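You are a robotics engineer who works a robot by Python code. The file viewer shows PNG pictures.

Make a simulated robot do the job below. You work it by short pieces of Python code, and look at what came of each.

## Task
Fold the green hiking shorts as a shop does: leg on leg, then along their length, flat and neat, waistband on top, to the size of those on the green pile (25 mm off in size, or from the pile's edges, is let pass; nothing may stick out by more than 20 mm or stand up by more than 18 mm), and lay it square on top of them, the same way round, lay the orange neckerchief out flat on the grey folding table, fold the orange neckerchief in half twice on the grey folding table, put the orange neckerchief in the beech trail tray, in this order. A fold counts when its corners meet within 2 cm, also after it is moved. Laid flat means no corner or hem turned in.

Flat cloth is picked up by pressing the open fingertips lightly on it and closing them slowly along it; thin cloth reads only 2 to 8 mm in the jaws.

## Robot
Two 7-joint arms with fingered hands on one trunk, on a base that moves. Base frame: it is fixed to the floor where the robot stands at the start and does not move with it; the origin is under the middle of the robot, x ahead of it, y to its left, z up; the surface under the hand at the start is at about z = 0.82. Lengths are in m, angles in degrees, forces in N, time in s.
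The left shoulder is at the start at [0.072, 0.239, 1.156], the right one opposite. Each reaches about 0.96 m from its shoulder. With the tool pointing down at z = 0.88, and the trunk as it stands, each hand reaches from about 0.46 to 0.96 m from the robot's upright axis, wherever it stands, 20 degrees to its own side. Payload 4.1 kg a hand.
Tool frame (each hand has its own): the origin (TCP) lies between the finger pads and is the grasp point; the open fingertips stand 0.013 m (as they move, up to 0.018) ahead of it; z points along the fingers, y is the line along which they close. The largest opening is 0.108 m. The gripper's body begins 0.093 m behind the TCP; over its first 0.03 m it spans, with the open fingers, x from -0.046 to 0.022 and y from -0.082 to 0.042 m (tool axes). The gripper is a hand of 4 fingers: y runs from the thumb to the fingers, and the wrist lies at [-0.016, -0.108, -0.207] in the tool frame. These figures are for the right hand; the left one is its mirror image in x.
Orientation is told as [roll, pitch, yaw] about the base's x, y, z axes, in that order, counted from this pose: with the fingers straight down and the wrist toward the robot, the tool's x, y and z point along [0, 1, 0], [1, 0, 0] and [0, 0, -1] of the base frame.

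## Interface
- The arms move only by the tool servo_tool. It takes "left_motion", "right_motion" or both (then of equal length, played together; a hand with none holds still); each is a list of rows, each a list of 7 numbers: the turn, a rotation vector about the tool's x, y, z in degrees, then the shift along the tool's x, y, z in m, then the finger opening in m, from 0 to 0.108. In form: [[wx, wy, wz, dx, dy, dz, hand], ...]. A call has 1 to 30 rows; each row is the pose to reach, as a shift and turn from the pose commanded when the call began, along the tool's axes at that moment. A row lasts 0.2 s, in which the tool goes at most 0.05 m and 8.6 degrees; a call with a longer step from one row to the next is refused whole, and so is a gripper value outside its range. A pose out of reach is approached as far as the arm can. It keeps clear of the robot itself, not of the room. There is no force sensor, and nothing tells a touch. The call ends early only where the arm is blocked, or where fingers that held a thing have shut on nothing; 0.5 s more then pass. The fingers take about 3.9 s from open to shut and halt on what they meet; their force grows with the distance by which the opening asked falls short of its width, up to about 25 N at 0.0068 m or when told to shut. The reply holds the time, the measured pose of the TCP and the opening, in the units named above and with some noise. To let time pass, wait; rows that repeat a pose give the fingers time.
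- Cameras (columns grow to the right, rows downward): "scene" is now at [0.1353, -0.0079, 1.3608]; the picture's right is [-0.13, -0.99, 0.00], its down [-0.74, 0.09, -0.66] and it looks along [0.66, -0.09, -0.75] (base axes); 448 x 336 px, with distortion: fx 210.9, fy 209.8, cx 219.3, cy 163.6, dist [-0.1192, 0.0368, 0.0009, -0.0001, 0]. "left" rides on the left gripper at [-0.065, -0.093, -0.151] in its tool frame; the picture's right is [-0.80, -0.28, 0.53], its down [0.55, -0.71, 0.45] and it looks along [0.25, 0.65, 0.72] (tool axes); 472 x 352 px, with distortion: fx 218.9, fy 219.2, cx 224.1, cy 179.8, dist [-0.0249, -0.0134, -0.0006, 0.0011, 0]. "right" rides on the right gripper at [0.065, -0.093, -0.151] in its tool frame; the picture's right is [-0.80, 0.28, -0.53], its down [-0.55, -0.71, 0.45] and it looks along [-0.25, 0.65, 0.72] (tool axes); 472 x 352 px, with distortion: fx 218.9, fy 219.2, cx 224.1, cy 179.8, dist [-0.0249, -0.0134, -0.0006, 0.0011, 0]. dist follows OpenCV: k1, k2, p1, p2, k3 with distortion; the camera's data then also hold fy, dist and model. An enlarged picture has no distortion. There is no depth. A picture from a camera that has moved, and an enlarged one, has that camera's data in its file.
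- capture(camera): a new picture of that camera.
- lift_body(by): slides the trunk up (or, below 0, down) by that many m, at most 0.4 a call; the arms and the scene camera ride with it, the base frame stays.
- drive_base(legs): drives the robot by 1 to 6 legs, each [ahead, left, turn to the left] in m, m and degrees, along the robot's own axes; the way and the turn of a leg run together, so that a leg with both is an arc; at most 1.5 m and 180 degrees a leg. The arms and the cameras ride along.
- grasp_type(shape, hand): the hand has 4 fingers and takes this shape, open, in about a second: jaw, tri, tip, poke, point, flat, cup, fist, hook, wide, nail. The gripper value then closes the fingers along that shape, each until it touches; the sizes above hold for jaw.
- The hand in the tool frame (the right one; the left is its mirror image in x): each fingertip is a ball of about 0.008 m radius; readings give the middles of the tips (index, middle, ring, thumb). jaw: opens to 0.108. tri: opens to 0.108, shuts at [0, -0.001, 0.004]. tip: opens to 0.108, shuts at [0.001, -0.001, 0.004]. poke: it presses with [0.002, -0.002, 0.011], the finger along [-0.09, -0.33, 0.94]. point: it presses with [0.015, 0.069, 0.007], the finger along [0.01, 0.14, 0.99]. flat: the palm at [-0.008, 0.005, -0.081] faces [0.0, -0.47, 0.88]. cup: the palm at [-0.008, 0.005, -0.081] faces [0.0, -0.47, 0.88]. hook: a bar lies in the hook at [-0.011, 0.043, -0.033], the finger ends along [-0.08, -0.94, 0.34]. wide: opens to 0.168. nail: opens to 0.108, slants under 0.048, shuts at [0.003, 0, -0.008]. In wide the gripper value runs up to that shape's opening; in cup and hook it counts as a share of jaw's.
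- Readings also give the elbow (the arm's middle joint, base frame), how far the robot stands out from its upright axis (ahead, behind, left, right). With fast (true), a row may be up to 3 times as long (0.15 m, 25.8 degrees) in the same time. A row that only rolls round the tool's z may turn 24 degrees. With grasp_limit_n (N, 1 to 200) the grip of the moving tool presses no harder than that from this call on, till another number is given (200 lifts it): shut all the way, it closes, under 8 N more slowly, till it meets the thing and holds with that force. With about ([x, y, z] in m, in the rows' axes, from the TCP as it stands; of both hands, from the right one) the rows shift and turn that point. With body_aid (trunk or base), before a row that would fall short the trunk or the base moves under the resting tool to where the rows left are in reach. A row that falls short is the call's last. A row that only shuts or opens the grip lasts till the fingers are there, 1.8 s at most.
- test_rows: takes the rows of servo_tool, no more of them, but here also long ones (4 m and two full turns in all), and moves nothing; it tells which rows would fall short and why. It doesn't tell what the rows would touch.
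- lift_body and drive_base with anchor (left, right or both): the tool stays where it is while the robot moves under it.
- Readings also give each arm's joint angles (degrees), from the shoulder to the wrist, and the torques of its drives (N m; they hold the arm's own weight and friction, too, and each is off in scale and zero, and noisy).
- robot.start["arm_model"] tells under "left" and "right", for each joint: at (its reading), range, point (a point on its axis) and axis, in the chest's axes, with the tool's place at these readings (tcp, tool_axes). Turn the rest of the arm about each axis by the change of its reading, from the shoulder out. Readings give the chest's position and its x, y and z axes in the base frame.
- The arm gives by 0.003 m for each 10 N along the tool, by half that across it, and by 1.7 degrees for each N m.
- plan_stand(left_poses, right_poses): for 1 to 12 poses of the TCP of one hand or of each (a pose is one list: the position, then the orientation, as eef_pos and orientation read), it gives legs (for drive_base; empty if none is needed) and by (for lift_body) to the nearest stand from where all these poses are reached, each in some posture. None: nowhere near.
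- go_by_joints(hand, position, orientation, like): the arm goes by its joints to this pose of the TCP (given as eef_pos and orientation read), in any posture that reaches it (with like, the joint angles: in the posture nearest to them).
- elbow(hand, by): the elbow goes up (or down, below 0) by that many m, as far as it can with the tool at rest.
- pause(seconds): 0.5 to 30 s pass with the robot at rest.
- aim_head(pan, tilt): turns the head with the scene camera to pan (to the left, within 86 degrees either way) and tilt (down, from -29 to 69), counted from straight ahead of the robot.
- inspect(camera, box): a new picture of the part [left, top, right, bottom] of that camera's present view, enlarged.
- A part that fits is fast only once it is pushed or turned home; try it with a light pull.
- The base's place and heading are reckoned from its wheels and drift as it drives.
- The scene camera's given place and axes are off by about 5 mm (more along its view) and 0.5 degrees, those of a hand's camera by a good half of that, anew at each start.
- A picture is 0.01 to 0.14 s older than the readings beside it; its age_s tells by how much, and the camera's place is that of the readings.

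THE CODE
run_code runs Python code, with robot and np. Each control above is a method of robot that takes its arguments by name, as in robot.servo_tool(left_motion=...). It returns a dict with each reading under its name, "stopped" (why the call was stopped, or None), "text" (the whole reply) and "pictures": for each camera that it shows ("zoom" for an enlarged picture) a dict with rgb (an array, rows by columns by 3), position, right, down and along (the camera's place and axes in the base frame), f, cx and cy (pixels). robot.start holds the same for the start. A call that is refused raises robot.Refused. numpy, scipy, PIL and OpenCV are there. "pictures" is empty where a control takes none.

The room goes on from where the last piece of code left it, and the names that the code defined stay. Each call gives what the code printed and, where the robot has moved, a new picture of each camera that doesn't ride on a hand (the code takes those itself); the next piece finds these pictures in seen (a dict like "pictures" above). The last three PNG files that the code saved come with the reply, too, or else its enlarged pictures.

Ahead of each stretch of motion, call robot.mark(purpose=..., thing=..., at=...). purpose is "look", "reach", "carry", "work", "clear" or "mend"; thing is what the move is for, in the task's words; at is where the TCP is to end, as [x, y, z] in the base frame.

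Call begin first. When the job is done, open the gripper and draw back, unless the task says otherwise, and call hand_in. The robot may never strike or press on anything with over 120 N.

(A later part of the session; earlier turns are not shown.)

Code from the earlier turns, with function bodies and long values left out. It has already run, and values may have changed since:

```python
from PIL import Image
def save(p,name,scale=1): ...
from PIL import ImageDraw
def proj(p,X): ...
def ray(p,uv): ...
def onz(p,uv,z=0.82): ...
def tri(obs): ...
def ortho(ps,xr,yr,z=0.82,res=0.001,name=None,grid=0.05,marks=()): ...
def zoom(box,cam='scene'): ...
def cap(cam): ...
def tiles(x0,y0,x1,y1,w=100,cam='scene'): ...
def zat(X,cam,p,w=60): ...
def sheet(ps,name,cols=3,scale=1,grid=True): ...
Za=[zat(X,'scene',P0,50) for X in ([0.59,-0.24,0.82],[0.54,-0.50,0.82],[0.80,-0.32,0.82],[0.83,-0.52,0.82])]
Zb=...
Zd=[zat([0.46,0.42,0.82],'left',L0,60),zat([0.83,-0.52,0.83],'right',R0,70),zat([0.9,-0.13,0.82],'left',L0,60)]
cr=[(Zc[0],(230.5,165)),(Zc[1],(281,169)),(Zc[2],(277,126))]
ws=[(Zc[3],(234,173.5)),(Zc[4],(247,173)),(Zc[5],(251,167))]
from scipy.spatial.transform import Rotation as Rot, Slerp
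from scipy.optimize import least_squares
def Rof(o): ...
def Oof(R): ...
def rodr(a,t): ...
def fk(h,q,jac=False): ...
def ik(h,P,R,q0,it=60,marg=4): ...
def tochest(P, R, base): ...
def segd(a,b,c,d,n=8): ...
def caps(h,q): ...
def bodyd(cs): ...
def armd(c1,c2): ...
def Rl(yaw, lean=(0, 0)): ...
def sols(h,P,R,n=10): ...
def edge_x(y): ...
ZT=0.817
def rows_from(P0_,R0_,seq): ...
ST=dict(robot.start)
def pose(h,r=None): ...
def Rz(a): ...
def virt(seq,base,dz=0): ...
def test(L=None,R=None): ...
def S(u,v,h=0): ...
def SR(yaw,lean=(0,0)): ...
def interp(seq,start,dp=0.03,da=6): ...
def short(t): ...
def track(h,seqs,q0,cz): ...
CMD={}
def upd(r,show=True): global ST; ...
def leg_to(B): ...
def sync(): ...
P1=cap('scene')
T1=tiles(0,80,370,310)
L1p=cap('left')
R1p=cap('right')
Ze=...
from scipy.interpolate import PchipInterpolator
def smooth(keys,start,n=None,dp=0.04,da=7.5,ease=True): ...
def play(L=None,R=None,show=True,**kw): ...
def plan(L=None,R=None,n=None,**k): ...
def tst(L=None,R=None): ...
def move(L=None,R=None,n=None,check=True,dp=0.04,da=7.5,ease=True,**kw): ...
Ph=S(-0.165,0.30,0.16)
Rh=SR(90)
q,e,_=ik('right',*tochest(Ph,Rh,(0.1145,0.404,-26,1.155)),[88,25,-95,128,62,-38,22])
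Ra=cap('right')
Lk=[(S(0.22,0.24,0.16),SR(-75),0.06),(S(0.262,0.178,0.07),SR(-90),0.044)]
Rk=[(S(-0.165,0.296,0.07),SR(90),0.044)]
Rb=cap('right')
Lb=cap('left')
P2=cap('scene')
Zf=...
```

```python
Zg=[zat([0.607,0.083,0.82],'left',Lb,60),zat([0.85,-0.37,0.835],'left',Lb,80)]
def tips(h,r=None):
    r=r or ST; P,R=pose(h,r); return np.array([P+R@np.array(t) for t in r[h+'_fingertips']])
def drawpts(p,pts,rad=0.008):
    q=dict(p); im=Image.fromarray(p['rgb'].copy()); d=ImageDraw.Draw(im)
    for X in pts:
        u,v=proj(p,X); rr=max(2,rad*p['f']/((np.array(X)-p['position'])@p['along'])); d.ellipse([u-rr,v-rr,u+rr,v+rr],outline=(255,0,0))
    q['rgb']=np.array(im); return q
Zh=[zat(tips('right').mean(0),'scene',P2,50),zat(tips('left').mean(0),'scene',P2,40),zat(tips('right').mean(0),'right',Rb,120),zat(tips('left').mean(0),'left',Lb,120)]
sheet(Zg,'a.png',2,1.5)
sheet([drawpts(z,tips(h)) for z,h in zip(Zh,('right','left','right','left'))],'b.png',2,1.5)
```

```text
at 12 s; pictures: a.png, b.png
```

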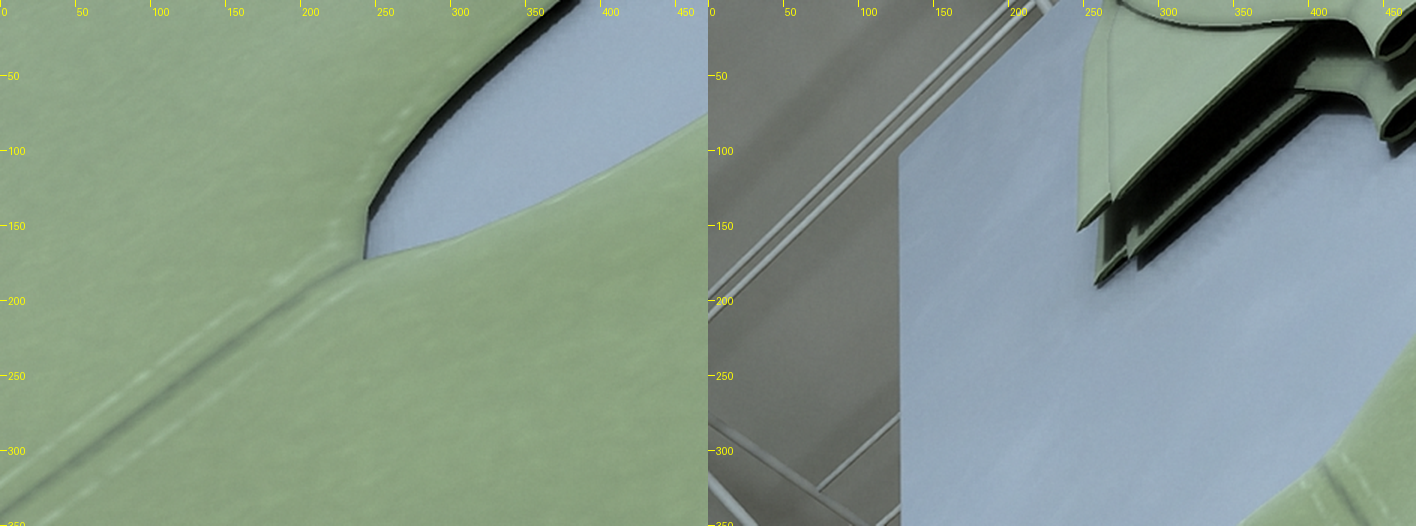

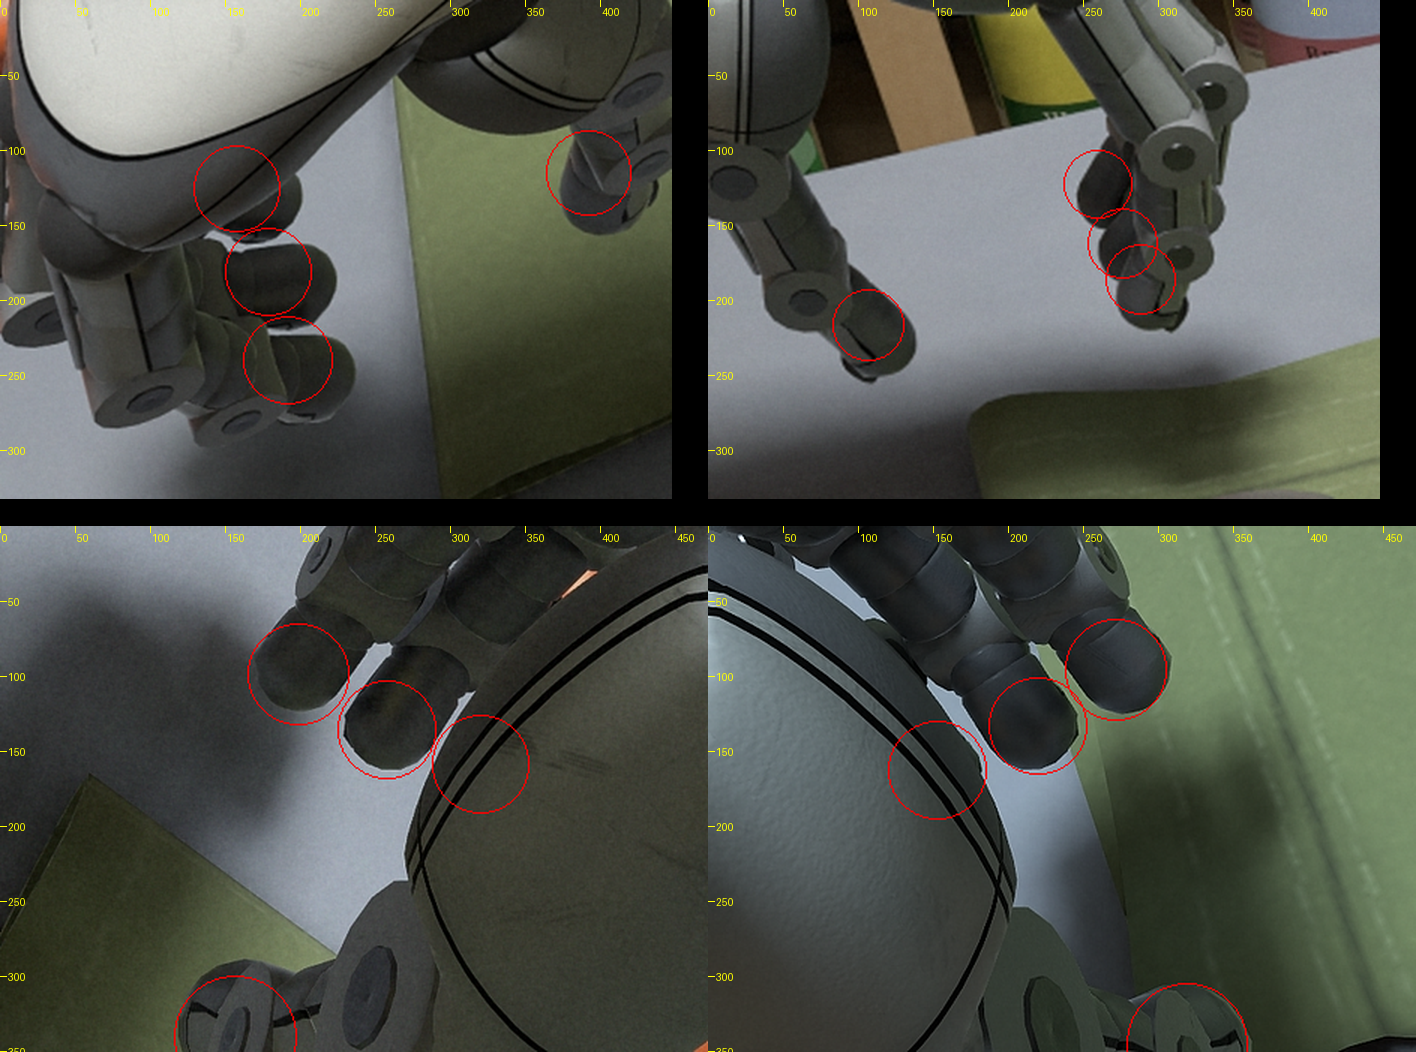

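```python
OBS=[] # (cam,epoch,pic,uv,name or fixed X)
def ob(cam,ep,p,uv,pt): OBS.append((cam,ep,p,np.array(uv,float),pt))
for (p,uv),c in zip(cr,('scene','left','right')): ob(c,0,p,uv,'crotch')
for (p,uv),c in zip(ws,('scene','left','right')): ob(c,0,p,uv,'wseam')
ob('scene',0,Zb[1],(208,160),'hemL'); ob('left',0,Zd[0],(175,171),'hemL'); ob('scene',0,Zb[2],(265,179),'hemR')
for n,a,b in (('pw',(143.7,206.4),(176.9,158.1)),('ph1',(265.6,88),(291,77.5)),('ph2',(285.6,71.3),(306,65.6))):
    ob('scene',0,Za[2],a,n); ob('right',0,Zb[0],b,n)
ob('right',0,Zd[1],(441,139),'tc'); ob('left',1,Zg[1],(128,104),'tc')
ob('left',1,Zg[1],(247,153),'ph2'); ob('left',1,Zg[1],(271,134),'ph1'); ob('left',1,Zg[0],(243,172),'crotch')
ob('scene',1,Ze[0],(261,180),'crotch'); ob('scene',1,Ze[1],(272,181),'wseam'); ob('scene',1,Ze[2],(261,158),'hemL'); ob('scene',1,Ze[3],(272,178),'hemR')
ob('right',1,Zf[0],(281,157),'hemL'); ob('right',1,Zf[1],(297,152),'hemL'); ob('left',1,Zf[2],(241,157),'wseam')
tr_,tl_=tips('right'),tips('left')
for uv,X in (((208,252),tr_[0]),((197,191),tr_[1]),((401,129),tr_[3])): ob('scene',1,Zh[0],uv,X)
for uv,X in (((117,228),tl_[3]),((294,198),tl_[0]),((267,131),tl_[2])): ob('scene',1,Zh[1],uv,X)
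for uv,X in (((201,93),tr_[0]),((260,133),tr_[1])): ob('right',1,Zh[2],uv,X)
for uv,X in (((275,93),tl_[0]),((217,132),tl_[1])): ob('left',1,Zh[3],uv,X)
CAL={c:np.zeros(6) for c in('scene','left','right')}
def corr(p,c6):
    M=np.array([p['right'],p['down'],p['along']],float).T
    U,_,Vt=np.linalg.svd(M); M=U@Vt
    q=dict(p); q['position']=np.array(p['position'])+M@c6[:3]; M2=M@Rot.from_rotvec(c6[3:]).as_matrix()
    q['right'],q['down'],q['along']=M2.T; return q
def BA(ref=1):
    names=sorted({o[4] for o in OBS if isinstance(o[4],str)}); eps=sorted({o[1] for o in OBS}-{ref}); cams=['scene','left','right']
    X0=[]
    for n in names:
        oo=[(o[2],o[3]) for o in OBS if isinstance(o[4],str) and o[4]==n]; X0.append(tri(oo)[0])
    x0=np.r_[np.zeros(18+3*len(eps)),np.ravel(X0)]
    def res(x):
        out=[]; E={e:x[18+3*i:21+3*i] for i,e in enumerate(eps)}; E[ref]=np.zeros(3); X=x[18+3*len(eps):].reshape(-1,3)
        for c,e,p,uv,pt in OBS:
            q=corr(p,x[6*cams.index(c):6*cams.index(c)+6])
            if isinstance(pt,str): Y=Rz(np.degrees(E[e][2]))@X[names.index(pt)]+[E[e][0],E[e][1],0]
            else: Y=pt
            d=np.linalg.norm(Y-q['position']); out+=list((proj(q,Y)-uv)/p['f']*d/0.001)
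        for i,s in enumerate((1,0.55,0.55)):
            out+=list(x[6*i:6*i+6]/(s*np.array([.004,.004,.006,.007,.007,.007])))
        for e in eps: out+=list(E[e]/[.03,.03,.04])
        return np.array(out)
    s=least_squares(res,x0,x_scale=0.01); x=s.x
    cov=np.linalg.inv(s.jac.T@s.jac); sd=np.sqrt(np.diag(cov))
    for i,c in enumerate(cams): CAL[c]=x[6*i:6*i+6]; print(c,(x[6*i:6*i+3]*1000).round(1),np.degrees(x[6*i+3:6*i+6]).round(2))
    print('drift',x[18:18+3*len(eps)],'rms',np.sqrt(np.mean(s.fun[:2*len(OBS)]**2)))
    k=18+3*len(eps)
    PT={n:x[k+3*i:k+3*i+3] for i,n in enumerate(names)}
    for i,n in enumerate(names): print(n,PT[n],sd[k+3*i+2].round(4))
    return PT
PT=BA()
```

```text
scene [-2.6 -3.5 -1.4] [-0.06 -0.    0.17]
left [0.1 0.6 3.2] [-0.12 -0.1  -0.22]
right [ 0.1  0.2 -2.4] [-0.28 -0.26  0.08]
drift [0.0083 0.0009 0.0164] rms 0.4225384273421758
crotch [0.6104 0.0842 0.8225] 0.0012
hemL [0.4645 0.4227 0.827 ] 0.0018
hemR [ 0.3828 -0.2062  0.8266] 0.003
ph1 [ 0.8275 -0.3613  0.8422] 0.0019
ph2 [ 0.8426 -0.3771  0.8395] 0.0019
pw [ 0.7446 -0.2748  0.8449] 0.0023
tc [ 0.8866 -0.7139  0.8212] 0.003
wseam [0.8368 0.0542 0.8243] 0.0013
at 12 s; pictures: none, as the robot has not moved
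```

```python
def zoom(box,cam='scene'): 
    p=robot.inspect(camera=cam,box=[int(b) for b in box])['pictures']['zoom']; q=corr(p,CAL[cam]); q['raw']=p; return q
def cap(cam):
    p=robot.capture(camera=cam)['pictures'][cam]; q=corr(p,CAL[cam]); q['raw']=p; return q
ZT=0.820; SC=np.array([0.6104,0.0842,ZT]); SA=-7.45
def Sinv(X): return Rz(-SA)@(np.array(X)-SC)
zc=corr(Zf[3],CAL['left'])
print([Sinv(onz(zc,uv,0.829)) for uv in((325,173),(220,215),(460,190))])
robot.mark(purpose='reach',thing='green hiking shorts',at=list(S(0.265,0.178,0.012)))
r=move([(S(0.265,0.178,0.030),SR(-90),0.044),(S(0.265,0.178,0.0125),SR(-90),0.044)],[(S(-0.165,0.298,0.030),SR(90),0.044),(S(-0.165,0.298,0.0125),SR(90),0.044)],n=7)
def look(name='a.png',w=110,ws=55,hands=('left','right'),scale=1.5):
    ps=[]; sc=cap('scene')
    for h in hands:
        X=pose(h)[0]; c=cap(h); ps+=[zat(X,h,c,w),zat(X,'scene',sc,ws)]
    sheet(ps,name,2,scale); return ps
def fing():
    for h in('left','right'): print(h,ST[h+'_width'],ST[h+'_fingertips'],'tipz',tips(h)[:,2].round(4),'tq',ST[h+'_joint torques'])
fing(); _=look()
```

```text
[array([0.2498, 0.199 , 0.009 ]), array([0.2749, 0.1965, 0.009 ]), array([0.2269, 0.2135, 0.009 ])]
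t 13.6 stopped None base [0.1115, 0.4042, -26.0] chest [0.1187, 0.4036, 1.1559]
  left [0.8968, 0.2259, 0.8345] [0.1, -0.2, -97.3] w 0.0455 q [60.5, 34.2, -40.2, 61.9, 85.7, -71.1, -45.3]
  right [0.4857, 0.4014, 0.8338] [-0.2, 0.3, 82.5] w 0.0446 q [82.9, 23.2, -96.1, 126.6, 57.4, -39.1, 21.8]
  err left [ 0.0006 -0.0004  0.002 ] [-0.2 -0.1  0.2]
  err right [0.0003 0.0003 0.0013] [-0.3 -0.2 -0. ]
["left joints allow a turn about the tool's z of: [20.0, -170.0]", "right joints allow a turn about the tool's z of: [90.0, -120.0]"]
left 0.0455 [[-0.0083, 0.0288, 0.0047], [0.0093, 0.03, 0.0048], [0.0266, 0.0296, -0.0007], [0.0019, -0.0298, 0.003]] tipz [0.8299 0.8298 0.8353 0.8314] tq [24.89, 9.18, 6.47, 4.21, -0.38, 0.07, 0.06]
right 0.0446 [[0.0081, 0.0284, 0.004], [-0.0097, 0.0289, 0.0037], [-0.0264, 0.031, 0.0002], [-0.0022, -0.0303, 0.0023]] tipz [0.8296 0.83   0.8335 0.8317] tq [14.94, 4.77, 7.2, 0.15, -1.05, 0.55, 0.23]
at 14 s; pictures: scene, a.png
```

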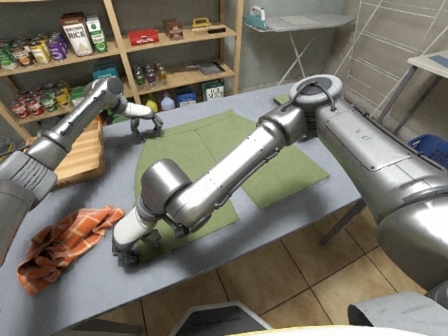

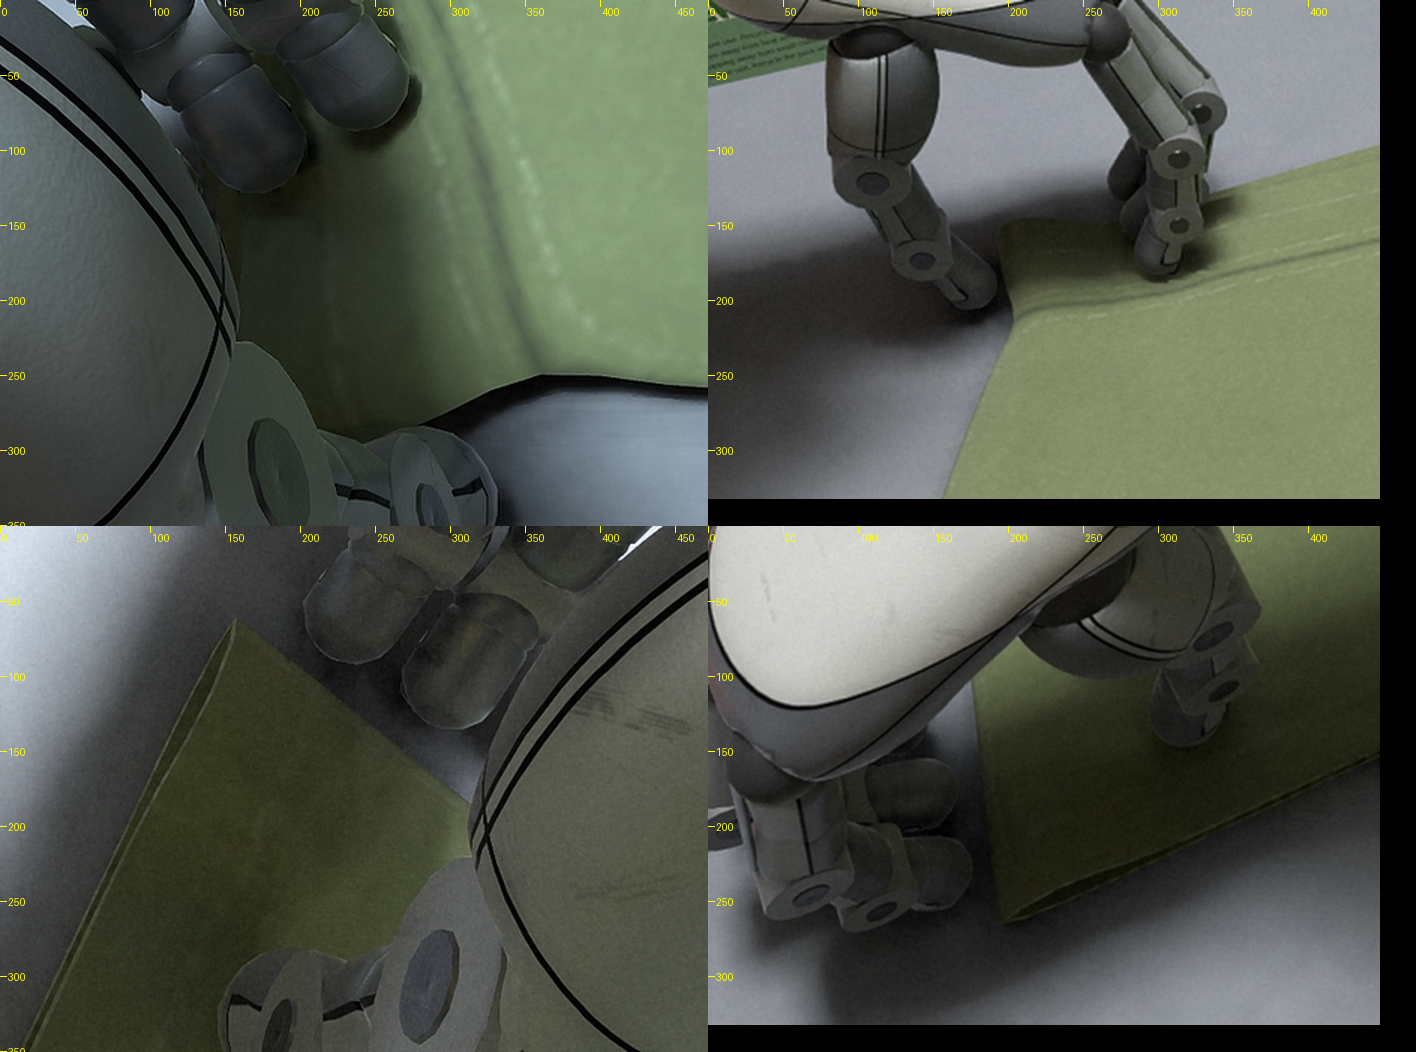

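```python
Lq=[(S(0.265,0.178,0.0108),SR(-90,(0,-4)),0.044)]+[(S(0.265,0.178-(0.044-w)/2,0.0108),SR(-90,(0,-4)),w) for w in (0.039,0.034,0.029,0.024,0.019)]
Rq=[(S(-0.165,0.298,0.0113),SR(90,(0,-2)),0.044)]+[(S(-0.165,0.298-(0.044-w)/2,0.0113),SR(90,(0,-2)),w) for w in (0.039,0.034,0.029,0.024,0.019)]
r=play(Lq,Rq); fing(); _=look()
```

```text
t 15.2 stopped None base [0.1115, 0.4042, -26.0] chest [0.1185, 0.404, 1.1558]
  left [0.8948, 0.2146, 0.8336] [0.1, -4.2, -97.4] w 0.0165 q [59.5, 33.4, -38.3, 61.4, 87.2, -69.3, -47.2]
  right [0.4837, 0.3893, 0.8321] [0.0, 2.0, 82.5] w 0.0155 q [83.8, 24.3, -96.8, 127.3, 58.8, -39.5, 21.1]
  err left [0.0002 0.0007 0.0028] [-0.2 -0.1  0.1]
  err right [-0.0001  0.0006  0.0008] [ 0.  0. -0.]
["left joints allow a turn about the tool's z of: [20.0, -170.0]", "right joints allow a turn about the tool's z of: [90.0, -130.0]"]
left 0.0165 [[-0.0083, 0.0146, 0.0028], [0.0101, 0.0141, 0.0031], [0.0267, 0.012, -0.0003], [-0.0032, -0.0022, -0.0022]] tipz [0.8319 0.8316 0.8348 0.8356] tq [25.68, 7.48, 6.12, 3.88, -0.31, 0.51, -0.04]
right 0.0155 [[0.0086, 0.0135, 0.0033], [-0.01, 0.0129, 0.0033], [-0.0266, 0.012, 0.0004], [0.0027, -0.0008, -0.0024]] tipz [0.8283 0.8284 0.8313 0.8345] tq [15.21, 5.71, 7.99, 0.47, -1.03, 0.89, 0.22]
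at 16 s; pictures: scene, a.png
```

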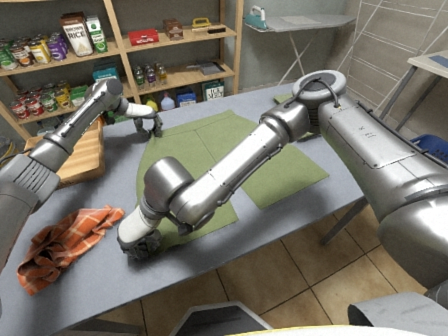

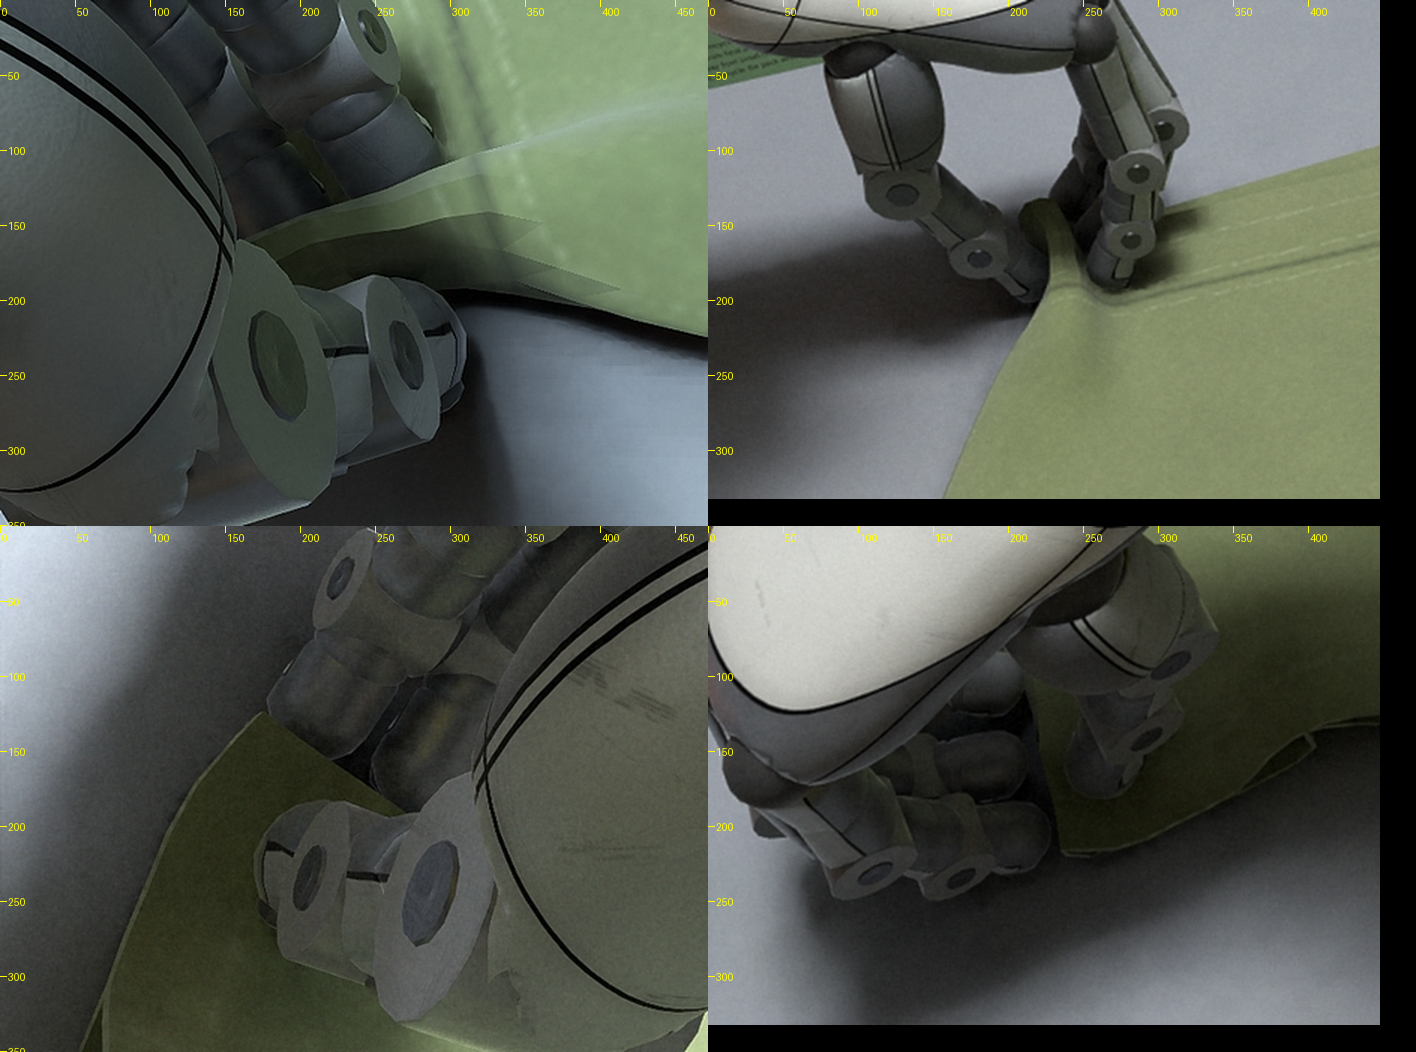

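```python
sc=cap('scene'); ps=[]
for h,ws in(('left',36),('right',45)):
    X=pose(h)[0]; c=cap(h); ps+=[drawpts(zat(X,h,c,130),tips(h)),drawpts(zat(X,'scene',sc,ws),tips(h))]
sheet(ps,'a.png',2,1.5)
cl=cap('left'); cr_=cap('right'); sheet([cl,cr_,zat(S(-0.17,0.22),'scene',sc,90),zat(S(-0.17,0.25),'right',cr_,200)],'b.png',2,1.5)
print(robot.pause(seconds=0.5)['text']) if False else print(ST['text'])
```

```text
clock: 15.2
left_eef_pos: [0.8948, 0.2146, 0.8336]
left_orientation: [0.1, -4.2, -97.4]
left_width: 0.0165
left_shape: jaw
left_fingertips: [[-0.0083, 0.0146, 0.0028], [0.0101, 0.0141, 0.0031], [0.0267, 0.012, -0.0003], [-0.0032, -0.0022, -0.0022]]
left_joint angles: [59.5, 33.4, -38.3, 61.4, 87.2, -69.3, -47.2]
left_joint torques: [25.68, 7.48, 6.12, 3.88, -0.31, 0.51, -0.04]
left_elbow: [0.656, 0.553, 1.032]
right_eef_pos: [0.4837, 0.3893, 0.8321]
right_orientation: [0.0, 2.0, 82.5]
right_width: 0.0155
right_shape: jaw
right_fingertips: [[0.0086, 0.0135, 0.0033], [-0.01, 0.0129, 0.0033], [-0.0266, 0.012, 0.0004], [0.0027, -0.0008, -0.0024]]
right_joint angles: [83.8, 24.3, -96.8, 127.3, 58.8, -39.5, 21.1]
right_joint torques: [15.21, 5.71, 7.99, 0.47, -1.03, 0.89, 0.22]
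right_elbow: [0.425, -0.038, 1.137]
left joints allow a turn about the tool's z of: [20.0, -170.0]
right joints allow a turn about the tool's z of: [90.0, -130.0]
trunk travel left (down, up): [-0.662, 0.278]
robot x, y, heading: [0.1115, 0.4042, -26.0]
stands out: [0.84, 0.29, 0.46, 0.34]
chest position: [0.1185, 0.404, 1.1558]
chest axes: [[0.8995, -0.437, -0.0037], [0.437, 0.8995, -0.0011], [0.0038, -0.0007, 1.0]]
head pan, tilt: [-7.4, 48.3]
at 16 s; pictures: a.png, b.png
```

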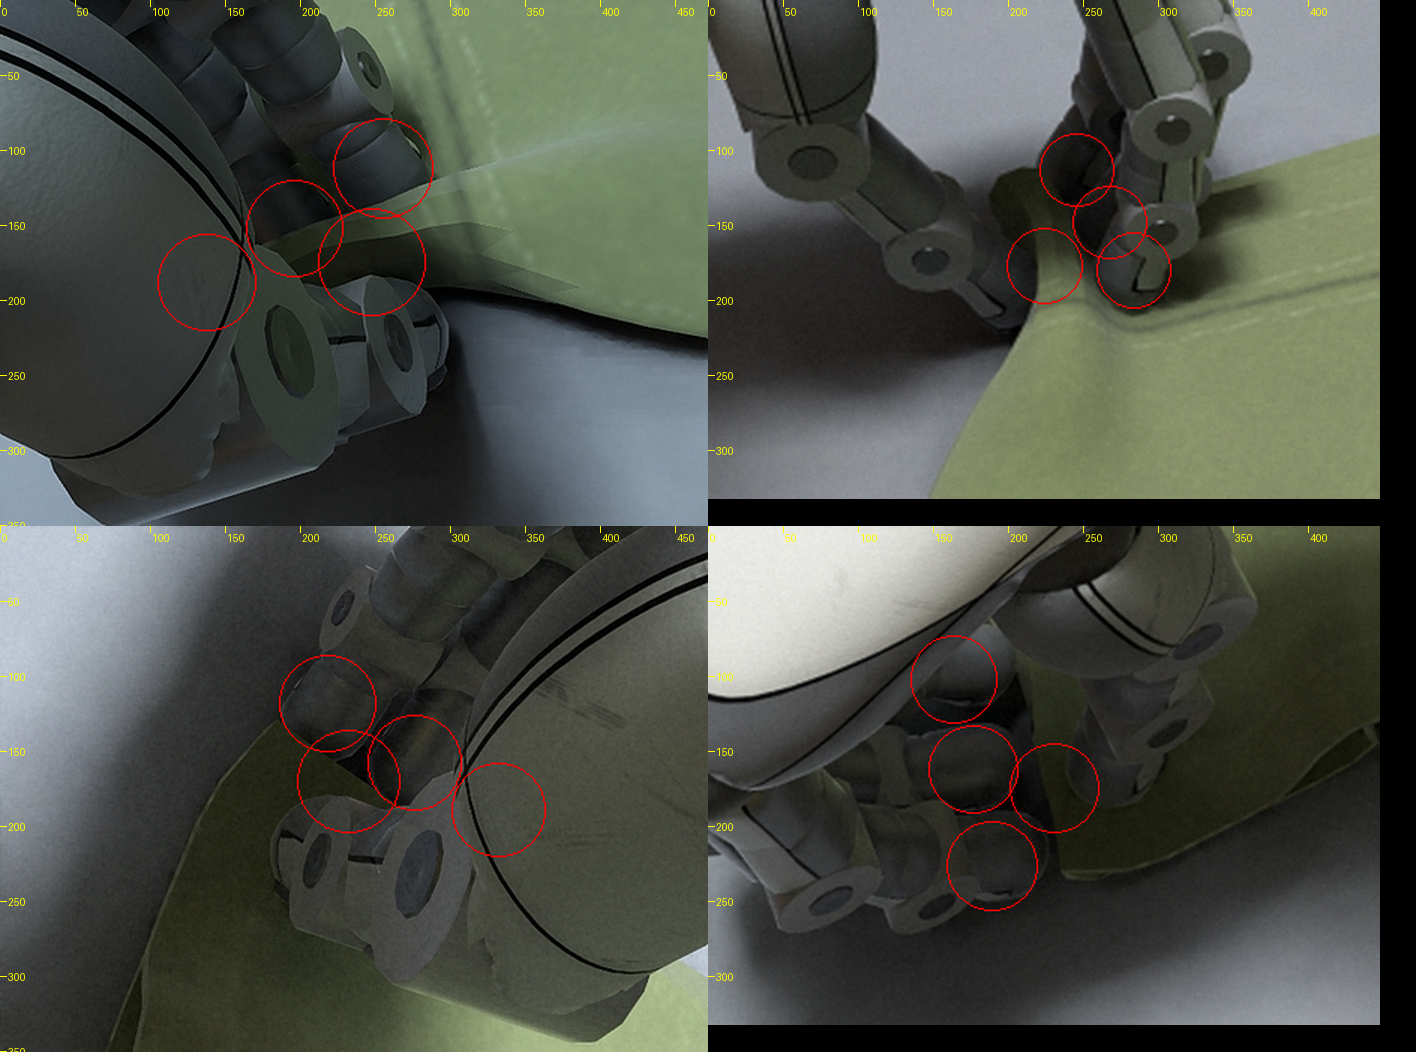

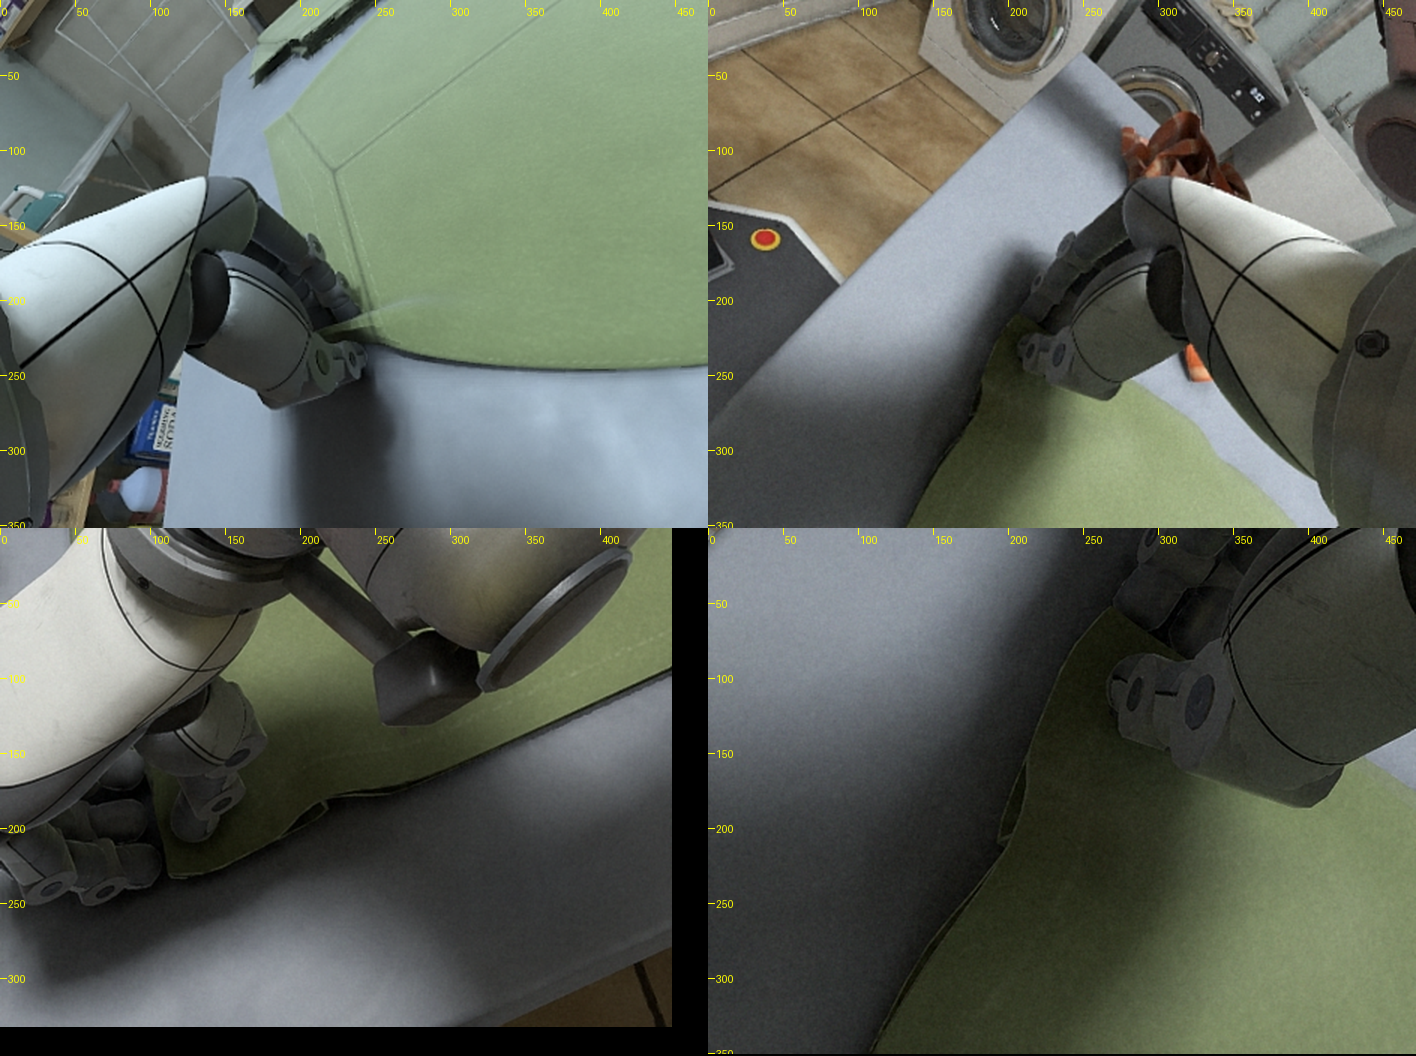

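```python
X,e=tri([(ps[2],(186,128)),(ps[3],(236,234))]); print('corner',Sinv(X),e)
X,e=tri([(ps[2],(208,214)),(ps[3],(266,158))]); print('thumb',Sinv(X),e)
print([Sinv(t) for t in tips('right')])
X,e=tri([(ps[0],(268,228)),(ps[1],(200,197))]); print('L thumb',Sinv(X),e)
print([Sinv(t) for t in tips('left')])
def bright(p,g=0.6):
    q=dict(p); a=p['rgb']/255.; a=a/np.percentile(a,98); q['rgb']=(np.clip(a,0,1)**g*255).astype(np.uint8); return q
sheet([bright(zat(S(-0.18,0.28,0.008),'right',cr_,70)),bright(zat(S(-0.18,0.27,0.008),'scene',sc,36))],'a.png',2,1.6)
```

```text
corner [-0.1833  0.2878  0.0152] [array([-2.5, -0.4]), array([-1.2, -1.9])]
thumb [-0.1658  0.2764  0.0076] [array([4.9, 1.1]), array([2. , 3.9])]
[array([-0.1738,  0.2995,  0.0083]), array([-0.1552,  0.2989,  0.0084]), array([-0.1386,  0.2981,  0.0113]), array([-0.1679,  0.2854,  0.0145])]
L thumb [0.2646 0.1779 0.0084] [array([-1.6, -1. ]), array([-0.5,  1.2])]
[array([0.2568, 0.1514, 0.0119]), array([0.2752, 0.1519, 0.0116]), array([0.2918, 0.1543, 0.0148]), array([0.2619, 0.1685, 0.0156])]
at 16 s; pictures: a.png
```

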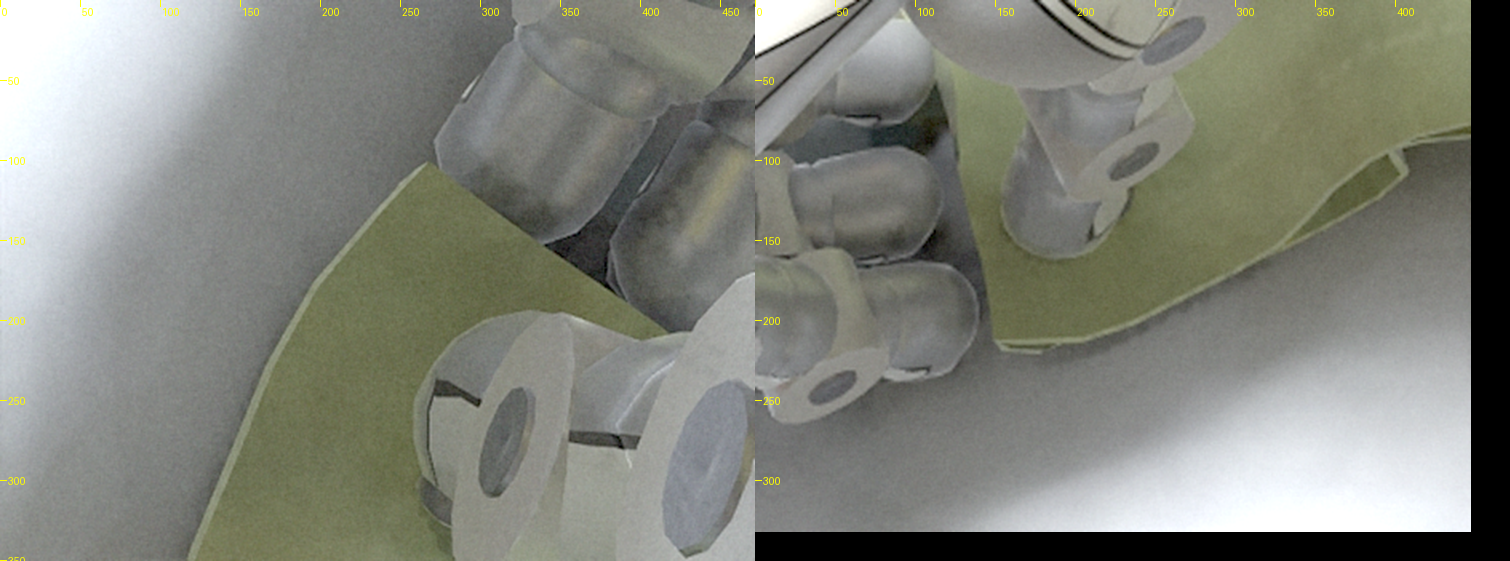

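```python
def byfinger(F,R,w):  # TCP pose that puts the finger tips' middle at F
    return (F-R@np.array([0,w/2+0.007,0.0037]),R,w)
def bythumb(T,R,w):
    return (T-R@np.array([0,-(w/2+0.008),0.003]),R,w)
robot.mark(purpose='reach',thing='green hiking shorts',at=list(S(-0.165,0.275,0.011)))
Rq=[byfinger(S(-0.165,0.298,0.0085),SR(90,(0,-9)),0.019),byfinger(S(-0.165,0.296,0.0085),SR(90,(0,-12)),0.025),byfinger(S(-0.165,0.295,0.0085),SR(90,(0,-12)),0.031),
    byfinger(S(-0.165,0.294,0.0085),SR(90,(0,-9)),0.034),byfinger(S(-0.165,0.294,0.008),SR(90,(0,-3)),0.034),byfinger(S(-0.165,0.294,0.007),SR(90,(0,2)),0.034)]
r=play(None,Rq); fing()
sc=cap('scene'); cr_=cap('right')
ps=[bright(zat(S(-0.18,0.27,0.008),'right',cr_,100)),bright(zat(S(-0.18,0.26,0.008),'scene',sc,45))]
sheet([drawpts(p,tips('right')) for p in ps],'a.png',2,1.6)
```

```text
t 17.8 stopped None base [0.1116, 0.4042, -26.0] chest [0.1178, 0.4028, 1.1569]
  left [0.8948, 0.2128, 0.8339] [0.2, -4.1, -97.4] w 0.0116 q [59.6, 33.2, -38.3, 61.1, 87.1, -69.2, -47.4]
  right [0.4814, 0.3721, 0.8344] [-0.2, -1.9, 82.4] w 0.0356 q [81.3, 28.6, -97.0, 129.2, 56.8, -36.1, 18.9]
  err right [-0.0004 -0.0011  0.0045] [-0.1 -0.2 -0.2]
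["right joints allow a turn about the tool's z of: [90.0, -10.0]"]
left 0.0116 [[-0.0083, 0.012, 0.0035], [0.0093, 0.0121, 0.0036], [0.0281, 0.0083, -0.0002], [0.0, -0.0132, 0.0028]] tipz [0.8312 0.8312 0.8348 0.8302] tq [25.89, 7.97, 5.9, 3.63, -0.19, 0.12, 0.03]
right 0.0356 [[0.0092, 0.0241, 0.0043], [-0.0098, 0.0248, 0.0045], [-0.0276, 0.0258, -0.0006], [-0.002, -0.0258, 0.0023]] tipz [0.8309 0.8308 0.836  0.8313] tq [13.56, 4.06, 3.81, -0.15, -0.35, 0.16, 0.14]
at 18 s; pictures: scene, a.png
```

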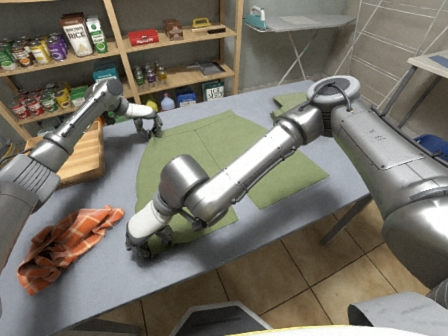

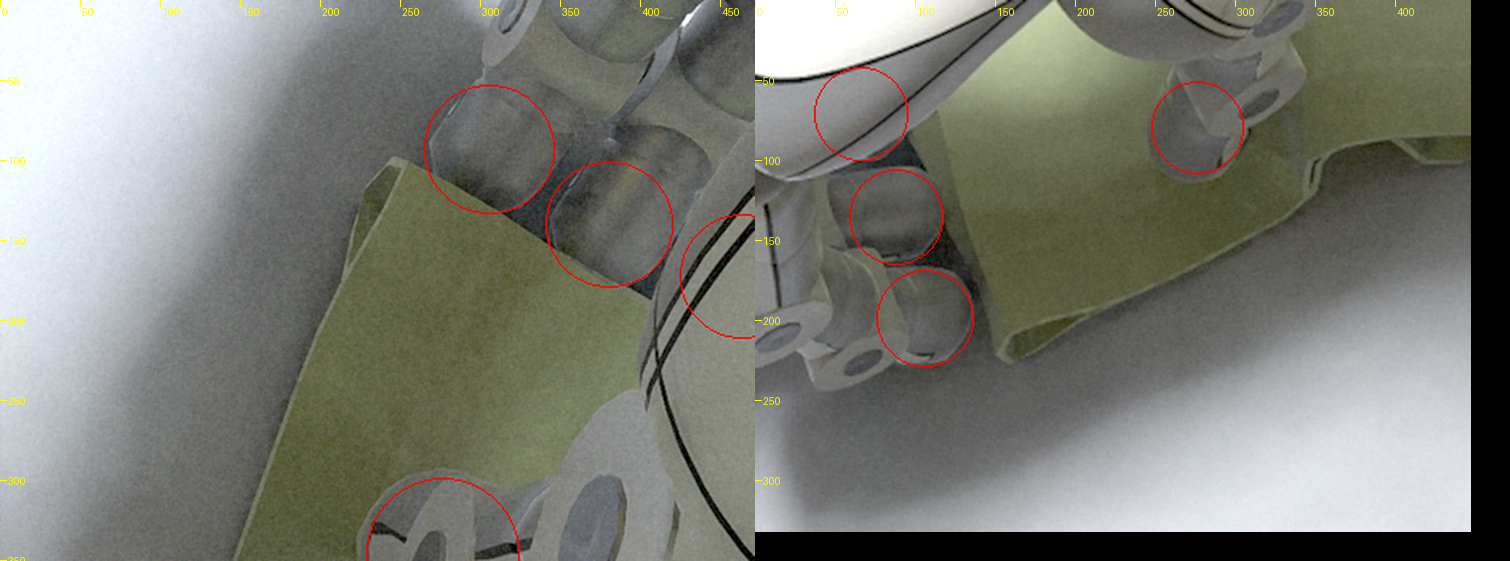

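```python
Rq=[bythumb(S(-0.165,0.2445,0.0088),SR(90,(0,l)),w) for l,w in((-1.5,0.034),(-2,0.030),(-2,0.026),(-2,0.022),(-2,0.018),(-2,0.014),(-2,0.010))]
Rq+=[(Rq[-1][0]+Rz(SA)@np.array([0,-0.002,0.0005]),Rq[-1][1],0.005),(Rq[-1][0]+Rz(SA)@np.array([0,-0.003,0.001]),Rq[-1][1],0.0)]; Rq+=[Rq[-1]]*2
Lq=[(S(0.265,0.1655-0.0005*k,0.0115),SR(-90,(0,-4)),max(0,0.012-0.002*k)) for k in range(1,8)]
r=play(Lq,Rq); fing()
sc=cap('scene'); ps=[]
for h,ws in(('left',36),('right',45)):
    X=pose(h)[0]; c=cap(h); ps+=[bright(zat(X,h,c,130),0.8),bright(zat(X,'scene',sc,ws),0.8)]
sheet(ps,'a.png',2,1.5)
```

```text
t 20.6 stopped None base [0.1115, 0.4042, -26.0] chest [0.1182, 0.4037, 1.1566]
  left [0.895, 0.21, 0.8347] [0.1, -4.1, -97.3] w 0.0033 q [59.9, 32.9, -38.4, 60.6, 87.0, -69.2, -47.4]
  right [0.4797, 0.3586, 0.8344] [-0.1, 1.8, 82.5] w 0.0079 q [83.8, 29.0, -97.9, 129.8, 59.4, -37.9, 18.7]
  err left [ 0.0008 -0.0005  0.0032] [-0.1 -0.1  0.2]
  err right [-0.0001  0.0006  0.0021] [ 0.2 -0.1 -0. ]
["left joints allow a turn about the tool's z of: [20.0, -170.0]", "right joints allow a turn about the tool's z of: [90.0, -10.0]"]
left 0.0033 [[-0.0127, 0.0089, 0.0041], [0.01, 0.0103, 0.0043], [0.0271, 0.004, 0.0002], [-0.0029, -0.0072, 0.0018]] tipz [0.8312 0.8312 0.8348 0.8324] tq [25.39, 7.84, 5.67, 3.84, -0.38, 0.34, -0.02]
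right 0.0079 [[0.0091, 0.0126, 0.0043], [-0.0104, 0.012, 0.004], [-0.0274, 0.0073, -0.0001], [0.0023, -0.0027, 0.0]] tipz [0.8297 0.83   0.8343 0.8345] tq [14.73, 6.59, 5.96, -0.14, -0.94, 0.3, 0.13]
at 21 s; pictures: scene, a.png
```

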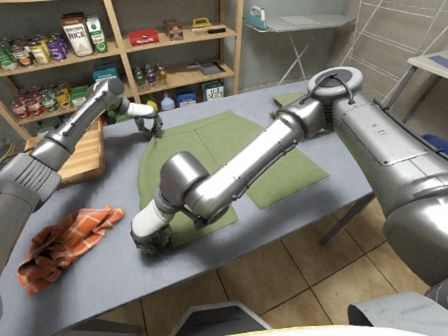

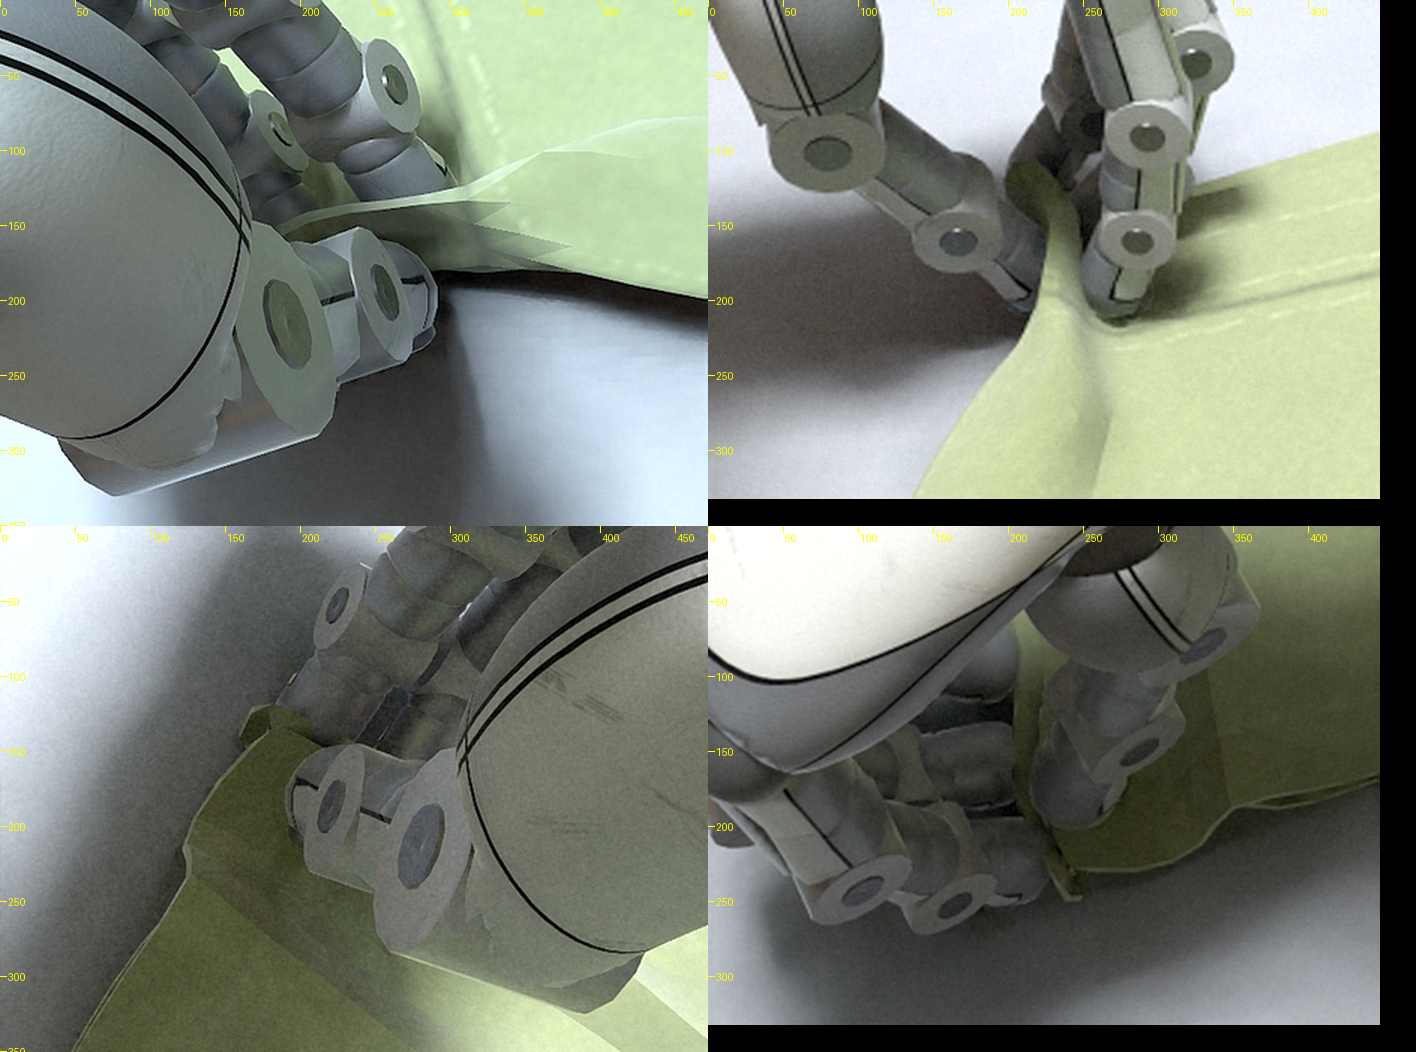

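```python
robot.mark(purpose='work',thing='green hiking shorts',at=list(S(0.265,-0.165,0.03)))
Lk=[(S(0.265,0.158,0.04),SR(-90,(2,-4)),0.0),(S(0.264,0.125,0.088),SR(-90,(8,0)),0.0)]
Rk=[(S(-0.165,0.248,0.08),SR(90,(0,-4)),0.0),(S(-0.164,0.205,0.16),SR(90,(0,-4)),0.0),(S(-0.163,0.14,0.21),SR(90,(0,0)),0.0)]
r=move(Lk,Rk,n=10); fing()
sc=cap('scene'); cl=cap('left'); cr_=cap('right'); sheet([sc,cl,cr_,zat(S(0.05,0.18,0.1),'scene',sc,200)],'a.png',2,1.6)
```

```text
t 24.0 stopped None base [0.1115, 0.4042, -26.0] chest [0.1191, 0.4026, 1.1554]
  left [0.8875, 0.1738, 0.9092] [7.9, -0.3, -97.5] w 0.0017 q [64.6, 34.9, -42.4, 72.0, 79.6, -69.0, -35.3]
  right [0.4666, 0.2439, 1.0305] [0.0, 0.2, 82.5] w 0.0013 q [101.5, 56.9, -80.2, 138.9, 112.1, -41.2, -11.2]
  err left [-0.0009 -0.0001  0.0012] [-0.3  0.1 -0.1]
  err right [-0.0003 -0.0003  0.0005] [-0.2  0.  -0. ]
["left joints allow a turn about the tool's z of: [30.0, -170.0]", "right joints allow a turn about the tool's z of: [10.0, -190.0]"]
left 0.0017 [[-0.0022, 0.0108, 0.0051], [0.0109, 0.0066, 0.0047], [0.0271, 0.0028, 0.0007], [-0.002, -0.0045, 0.001]] tipz [0.9039 0.9061 0.9122 0.9079] tq [28.76, 9.17, 8.83, 3.89, -0.53, 0.75, 0.01]
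right 0.0013 [[0.003, 0.0134, 0.0051], [-0.0113, 0.0041, 0.0024], [-0.0281, 0.0035, 0.0004], [0.0041, 0.0063, -0.0035]] tipz [1.0254 1.0281 1.0301 1.034 ] tq [14.46, 5.1, 7.47, -3.15, -1.04, 1.03, 0.3]
at 25 s; pictures: scene, a.png
```

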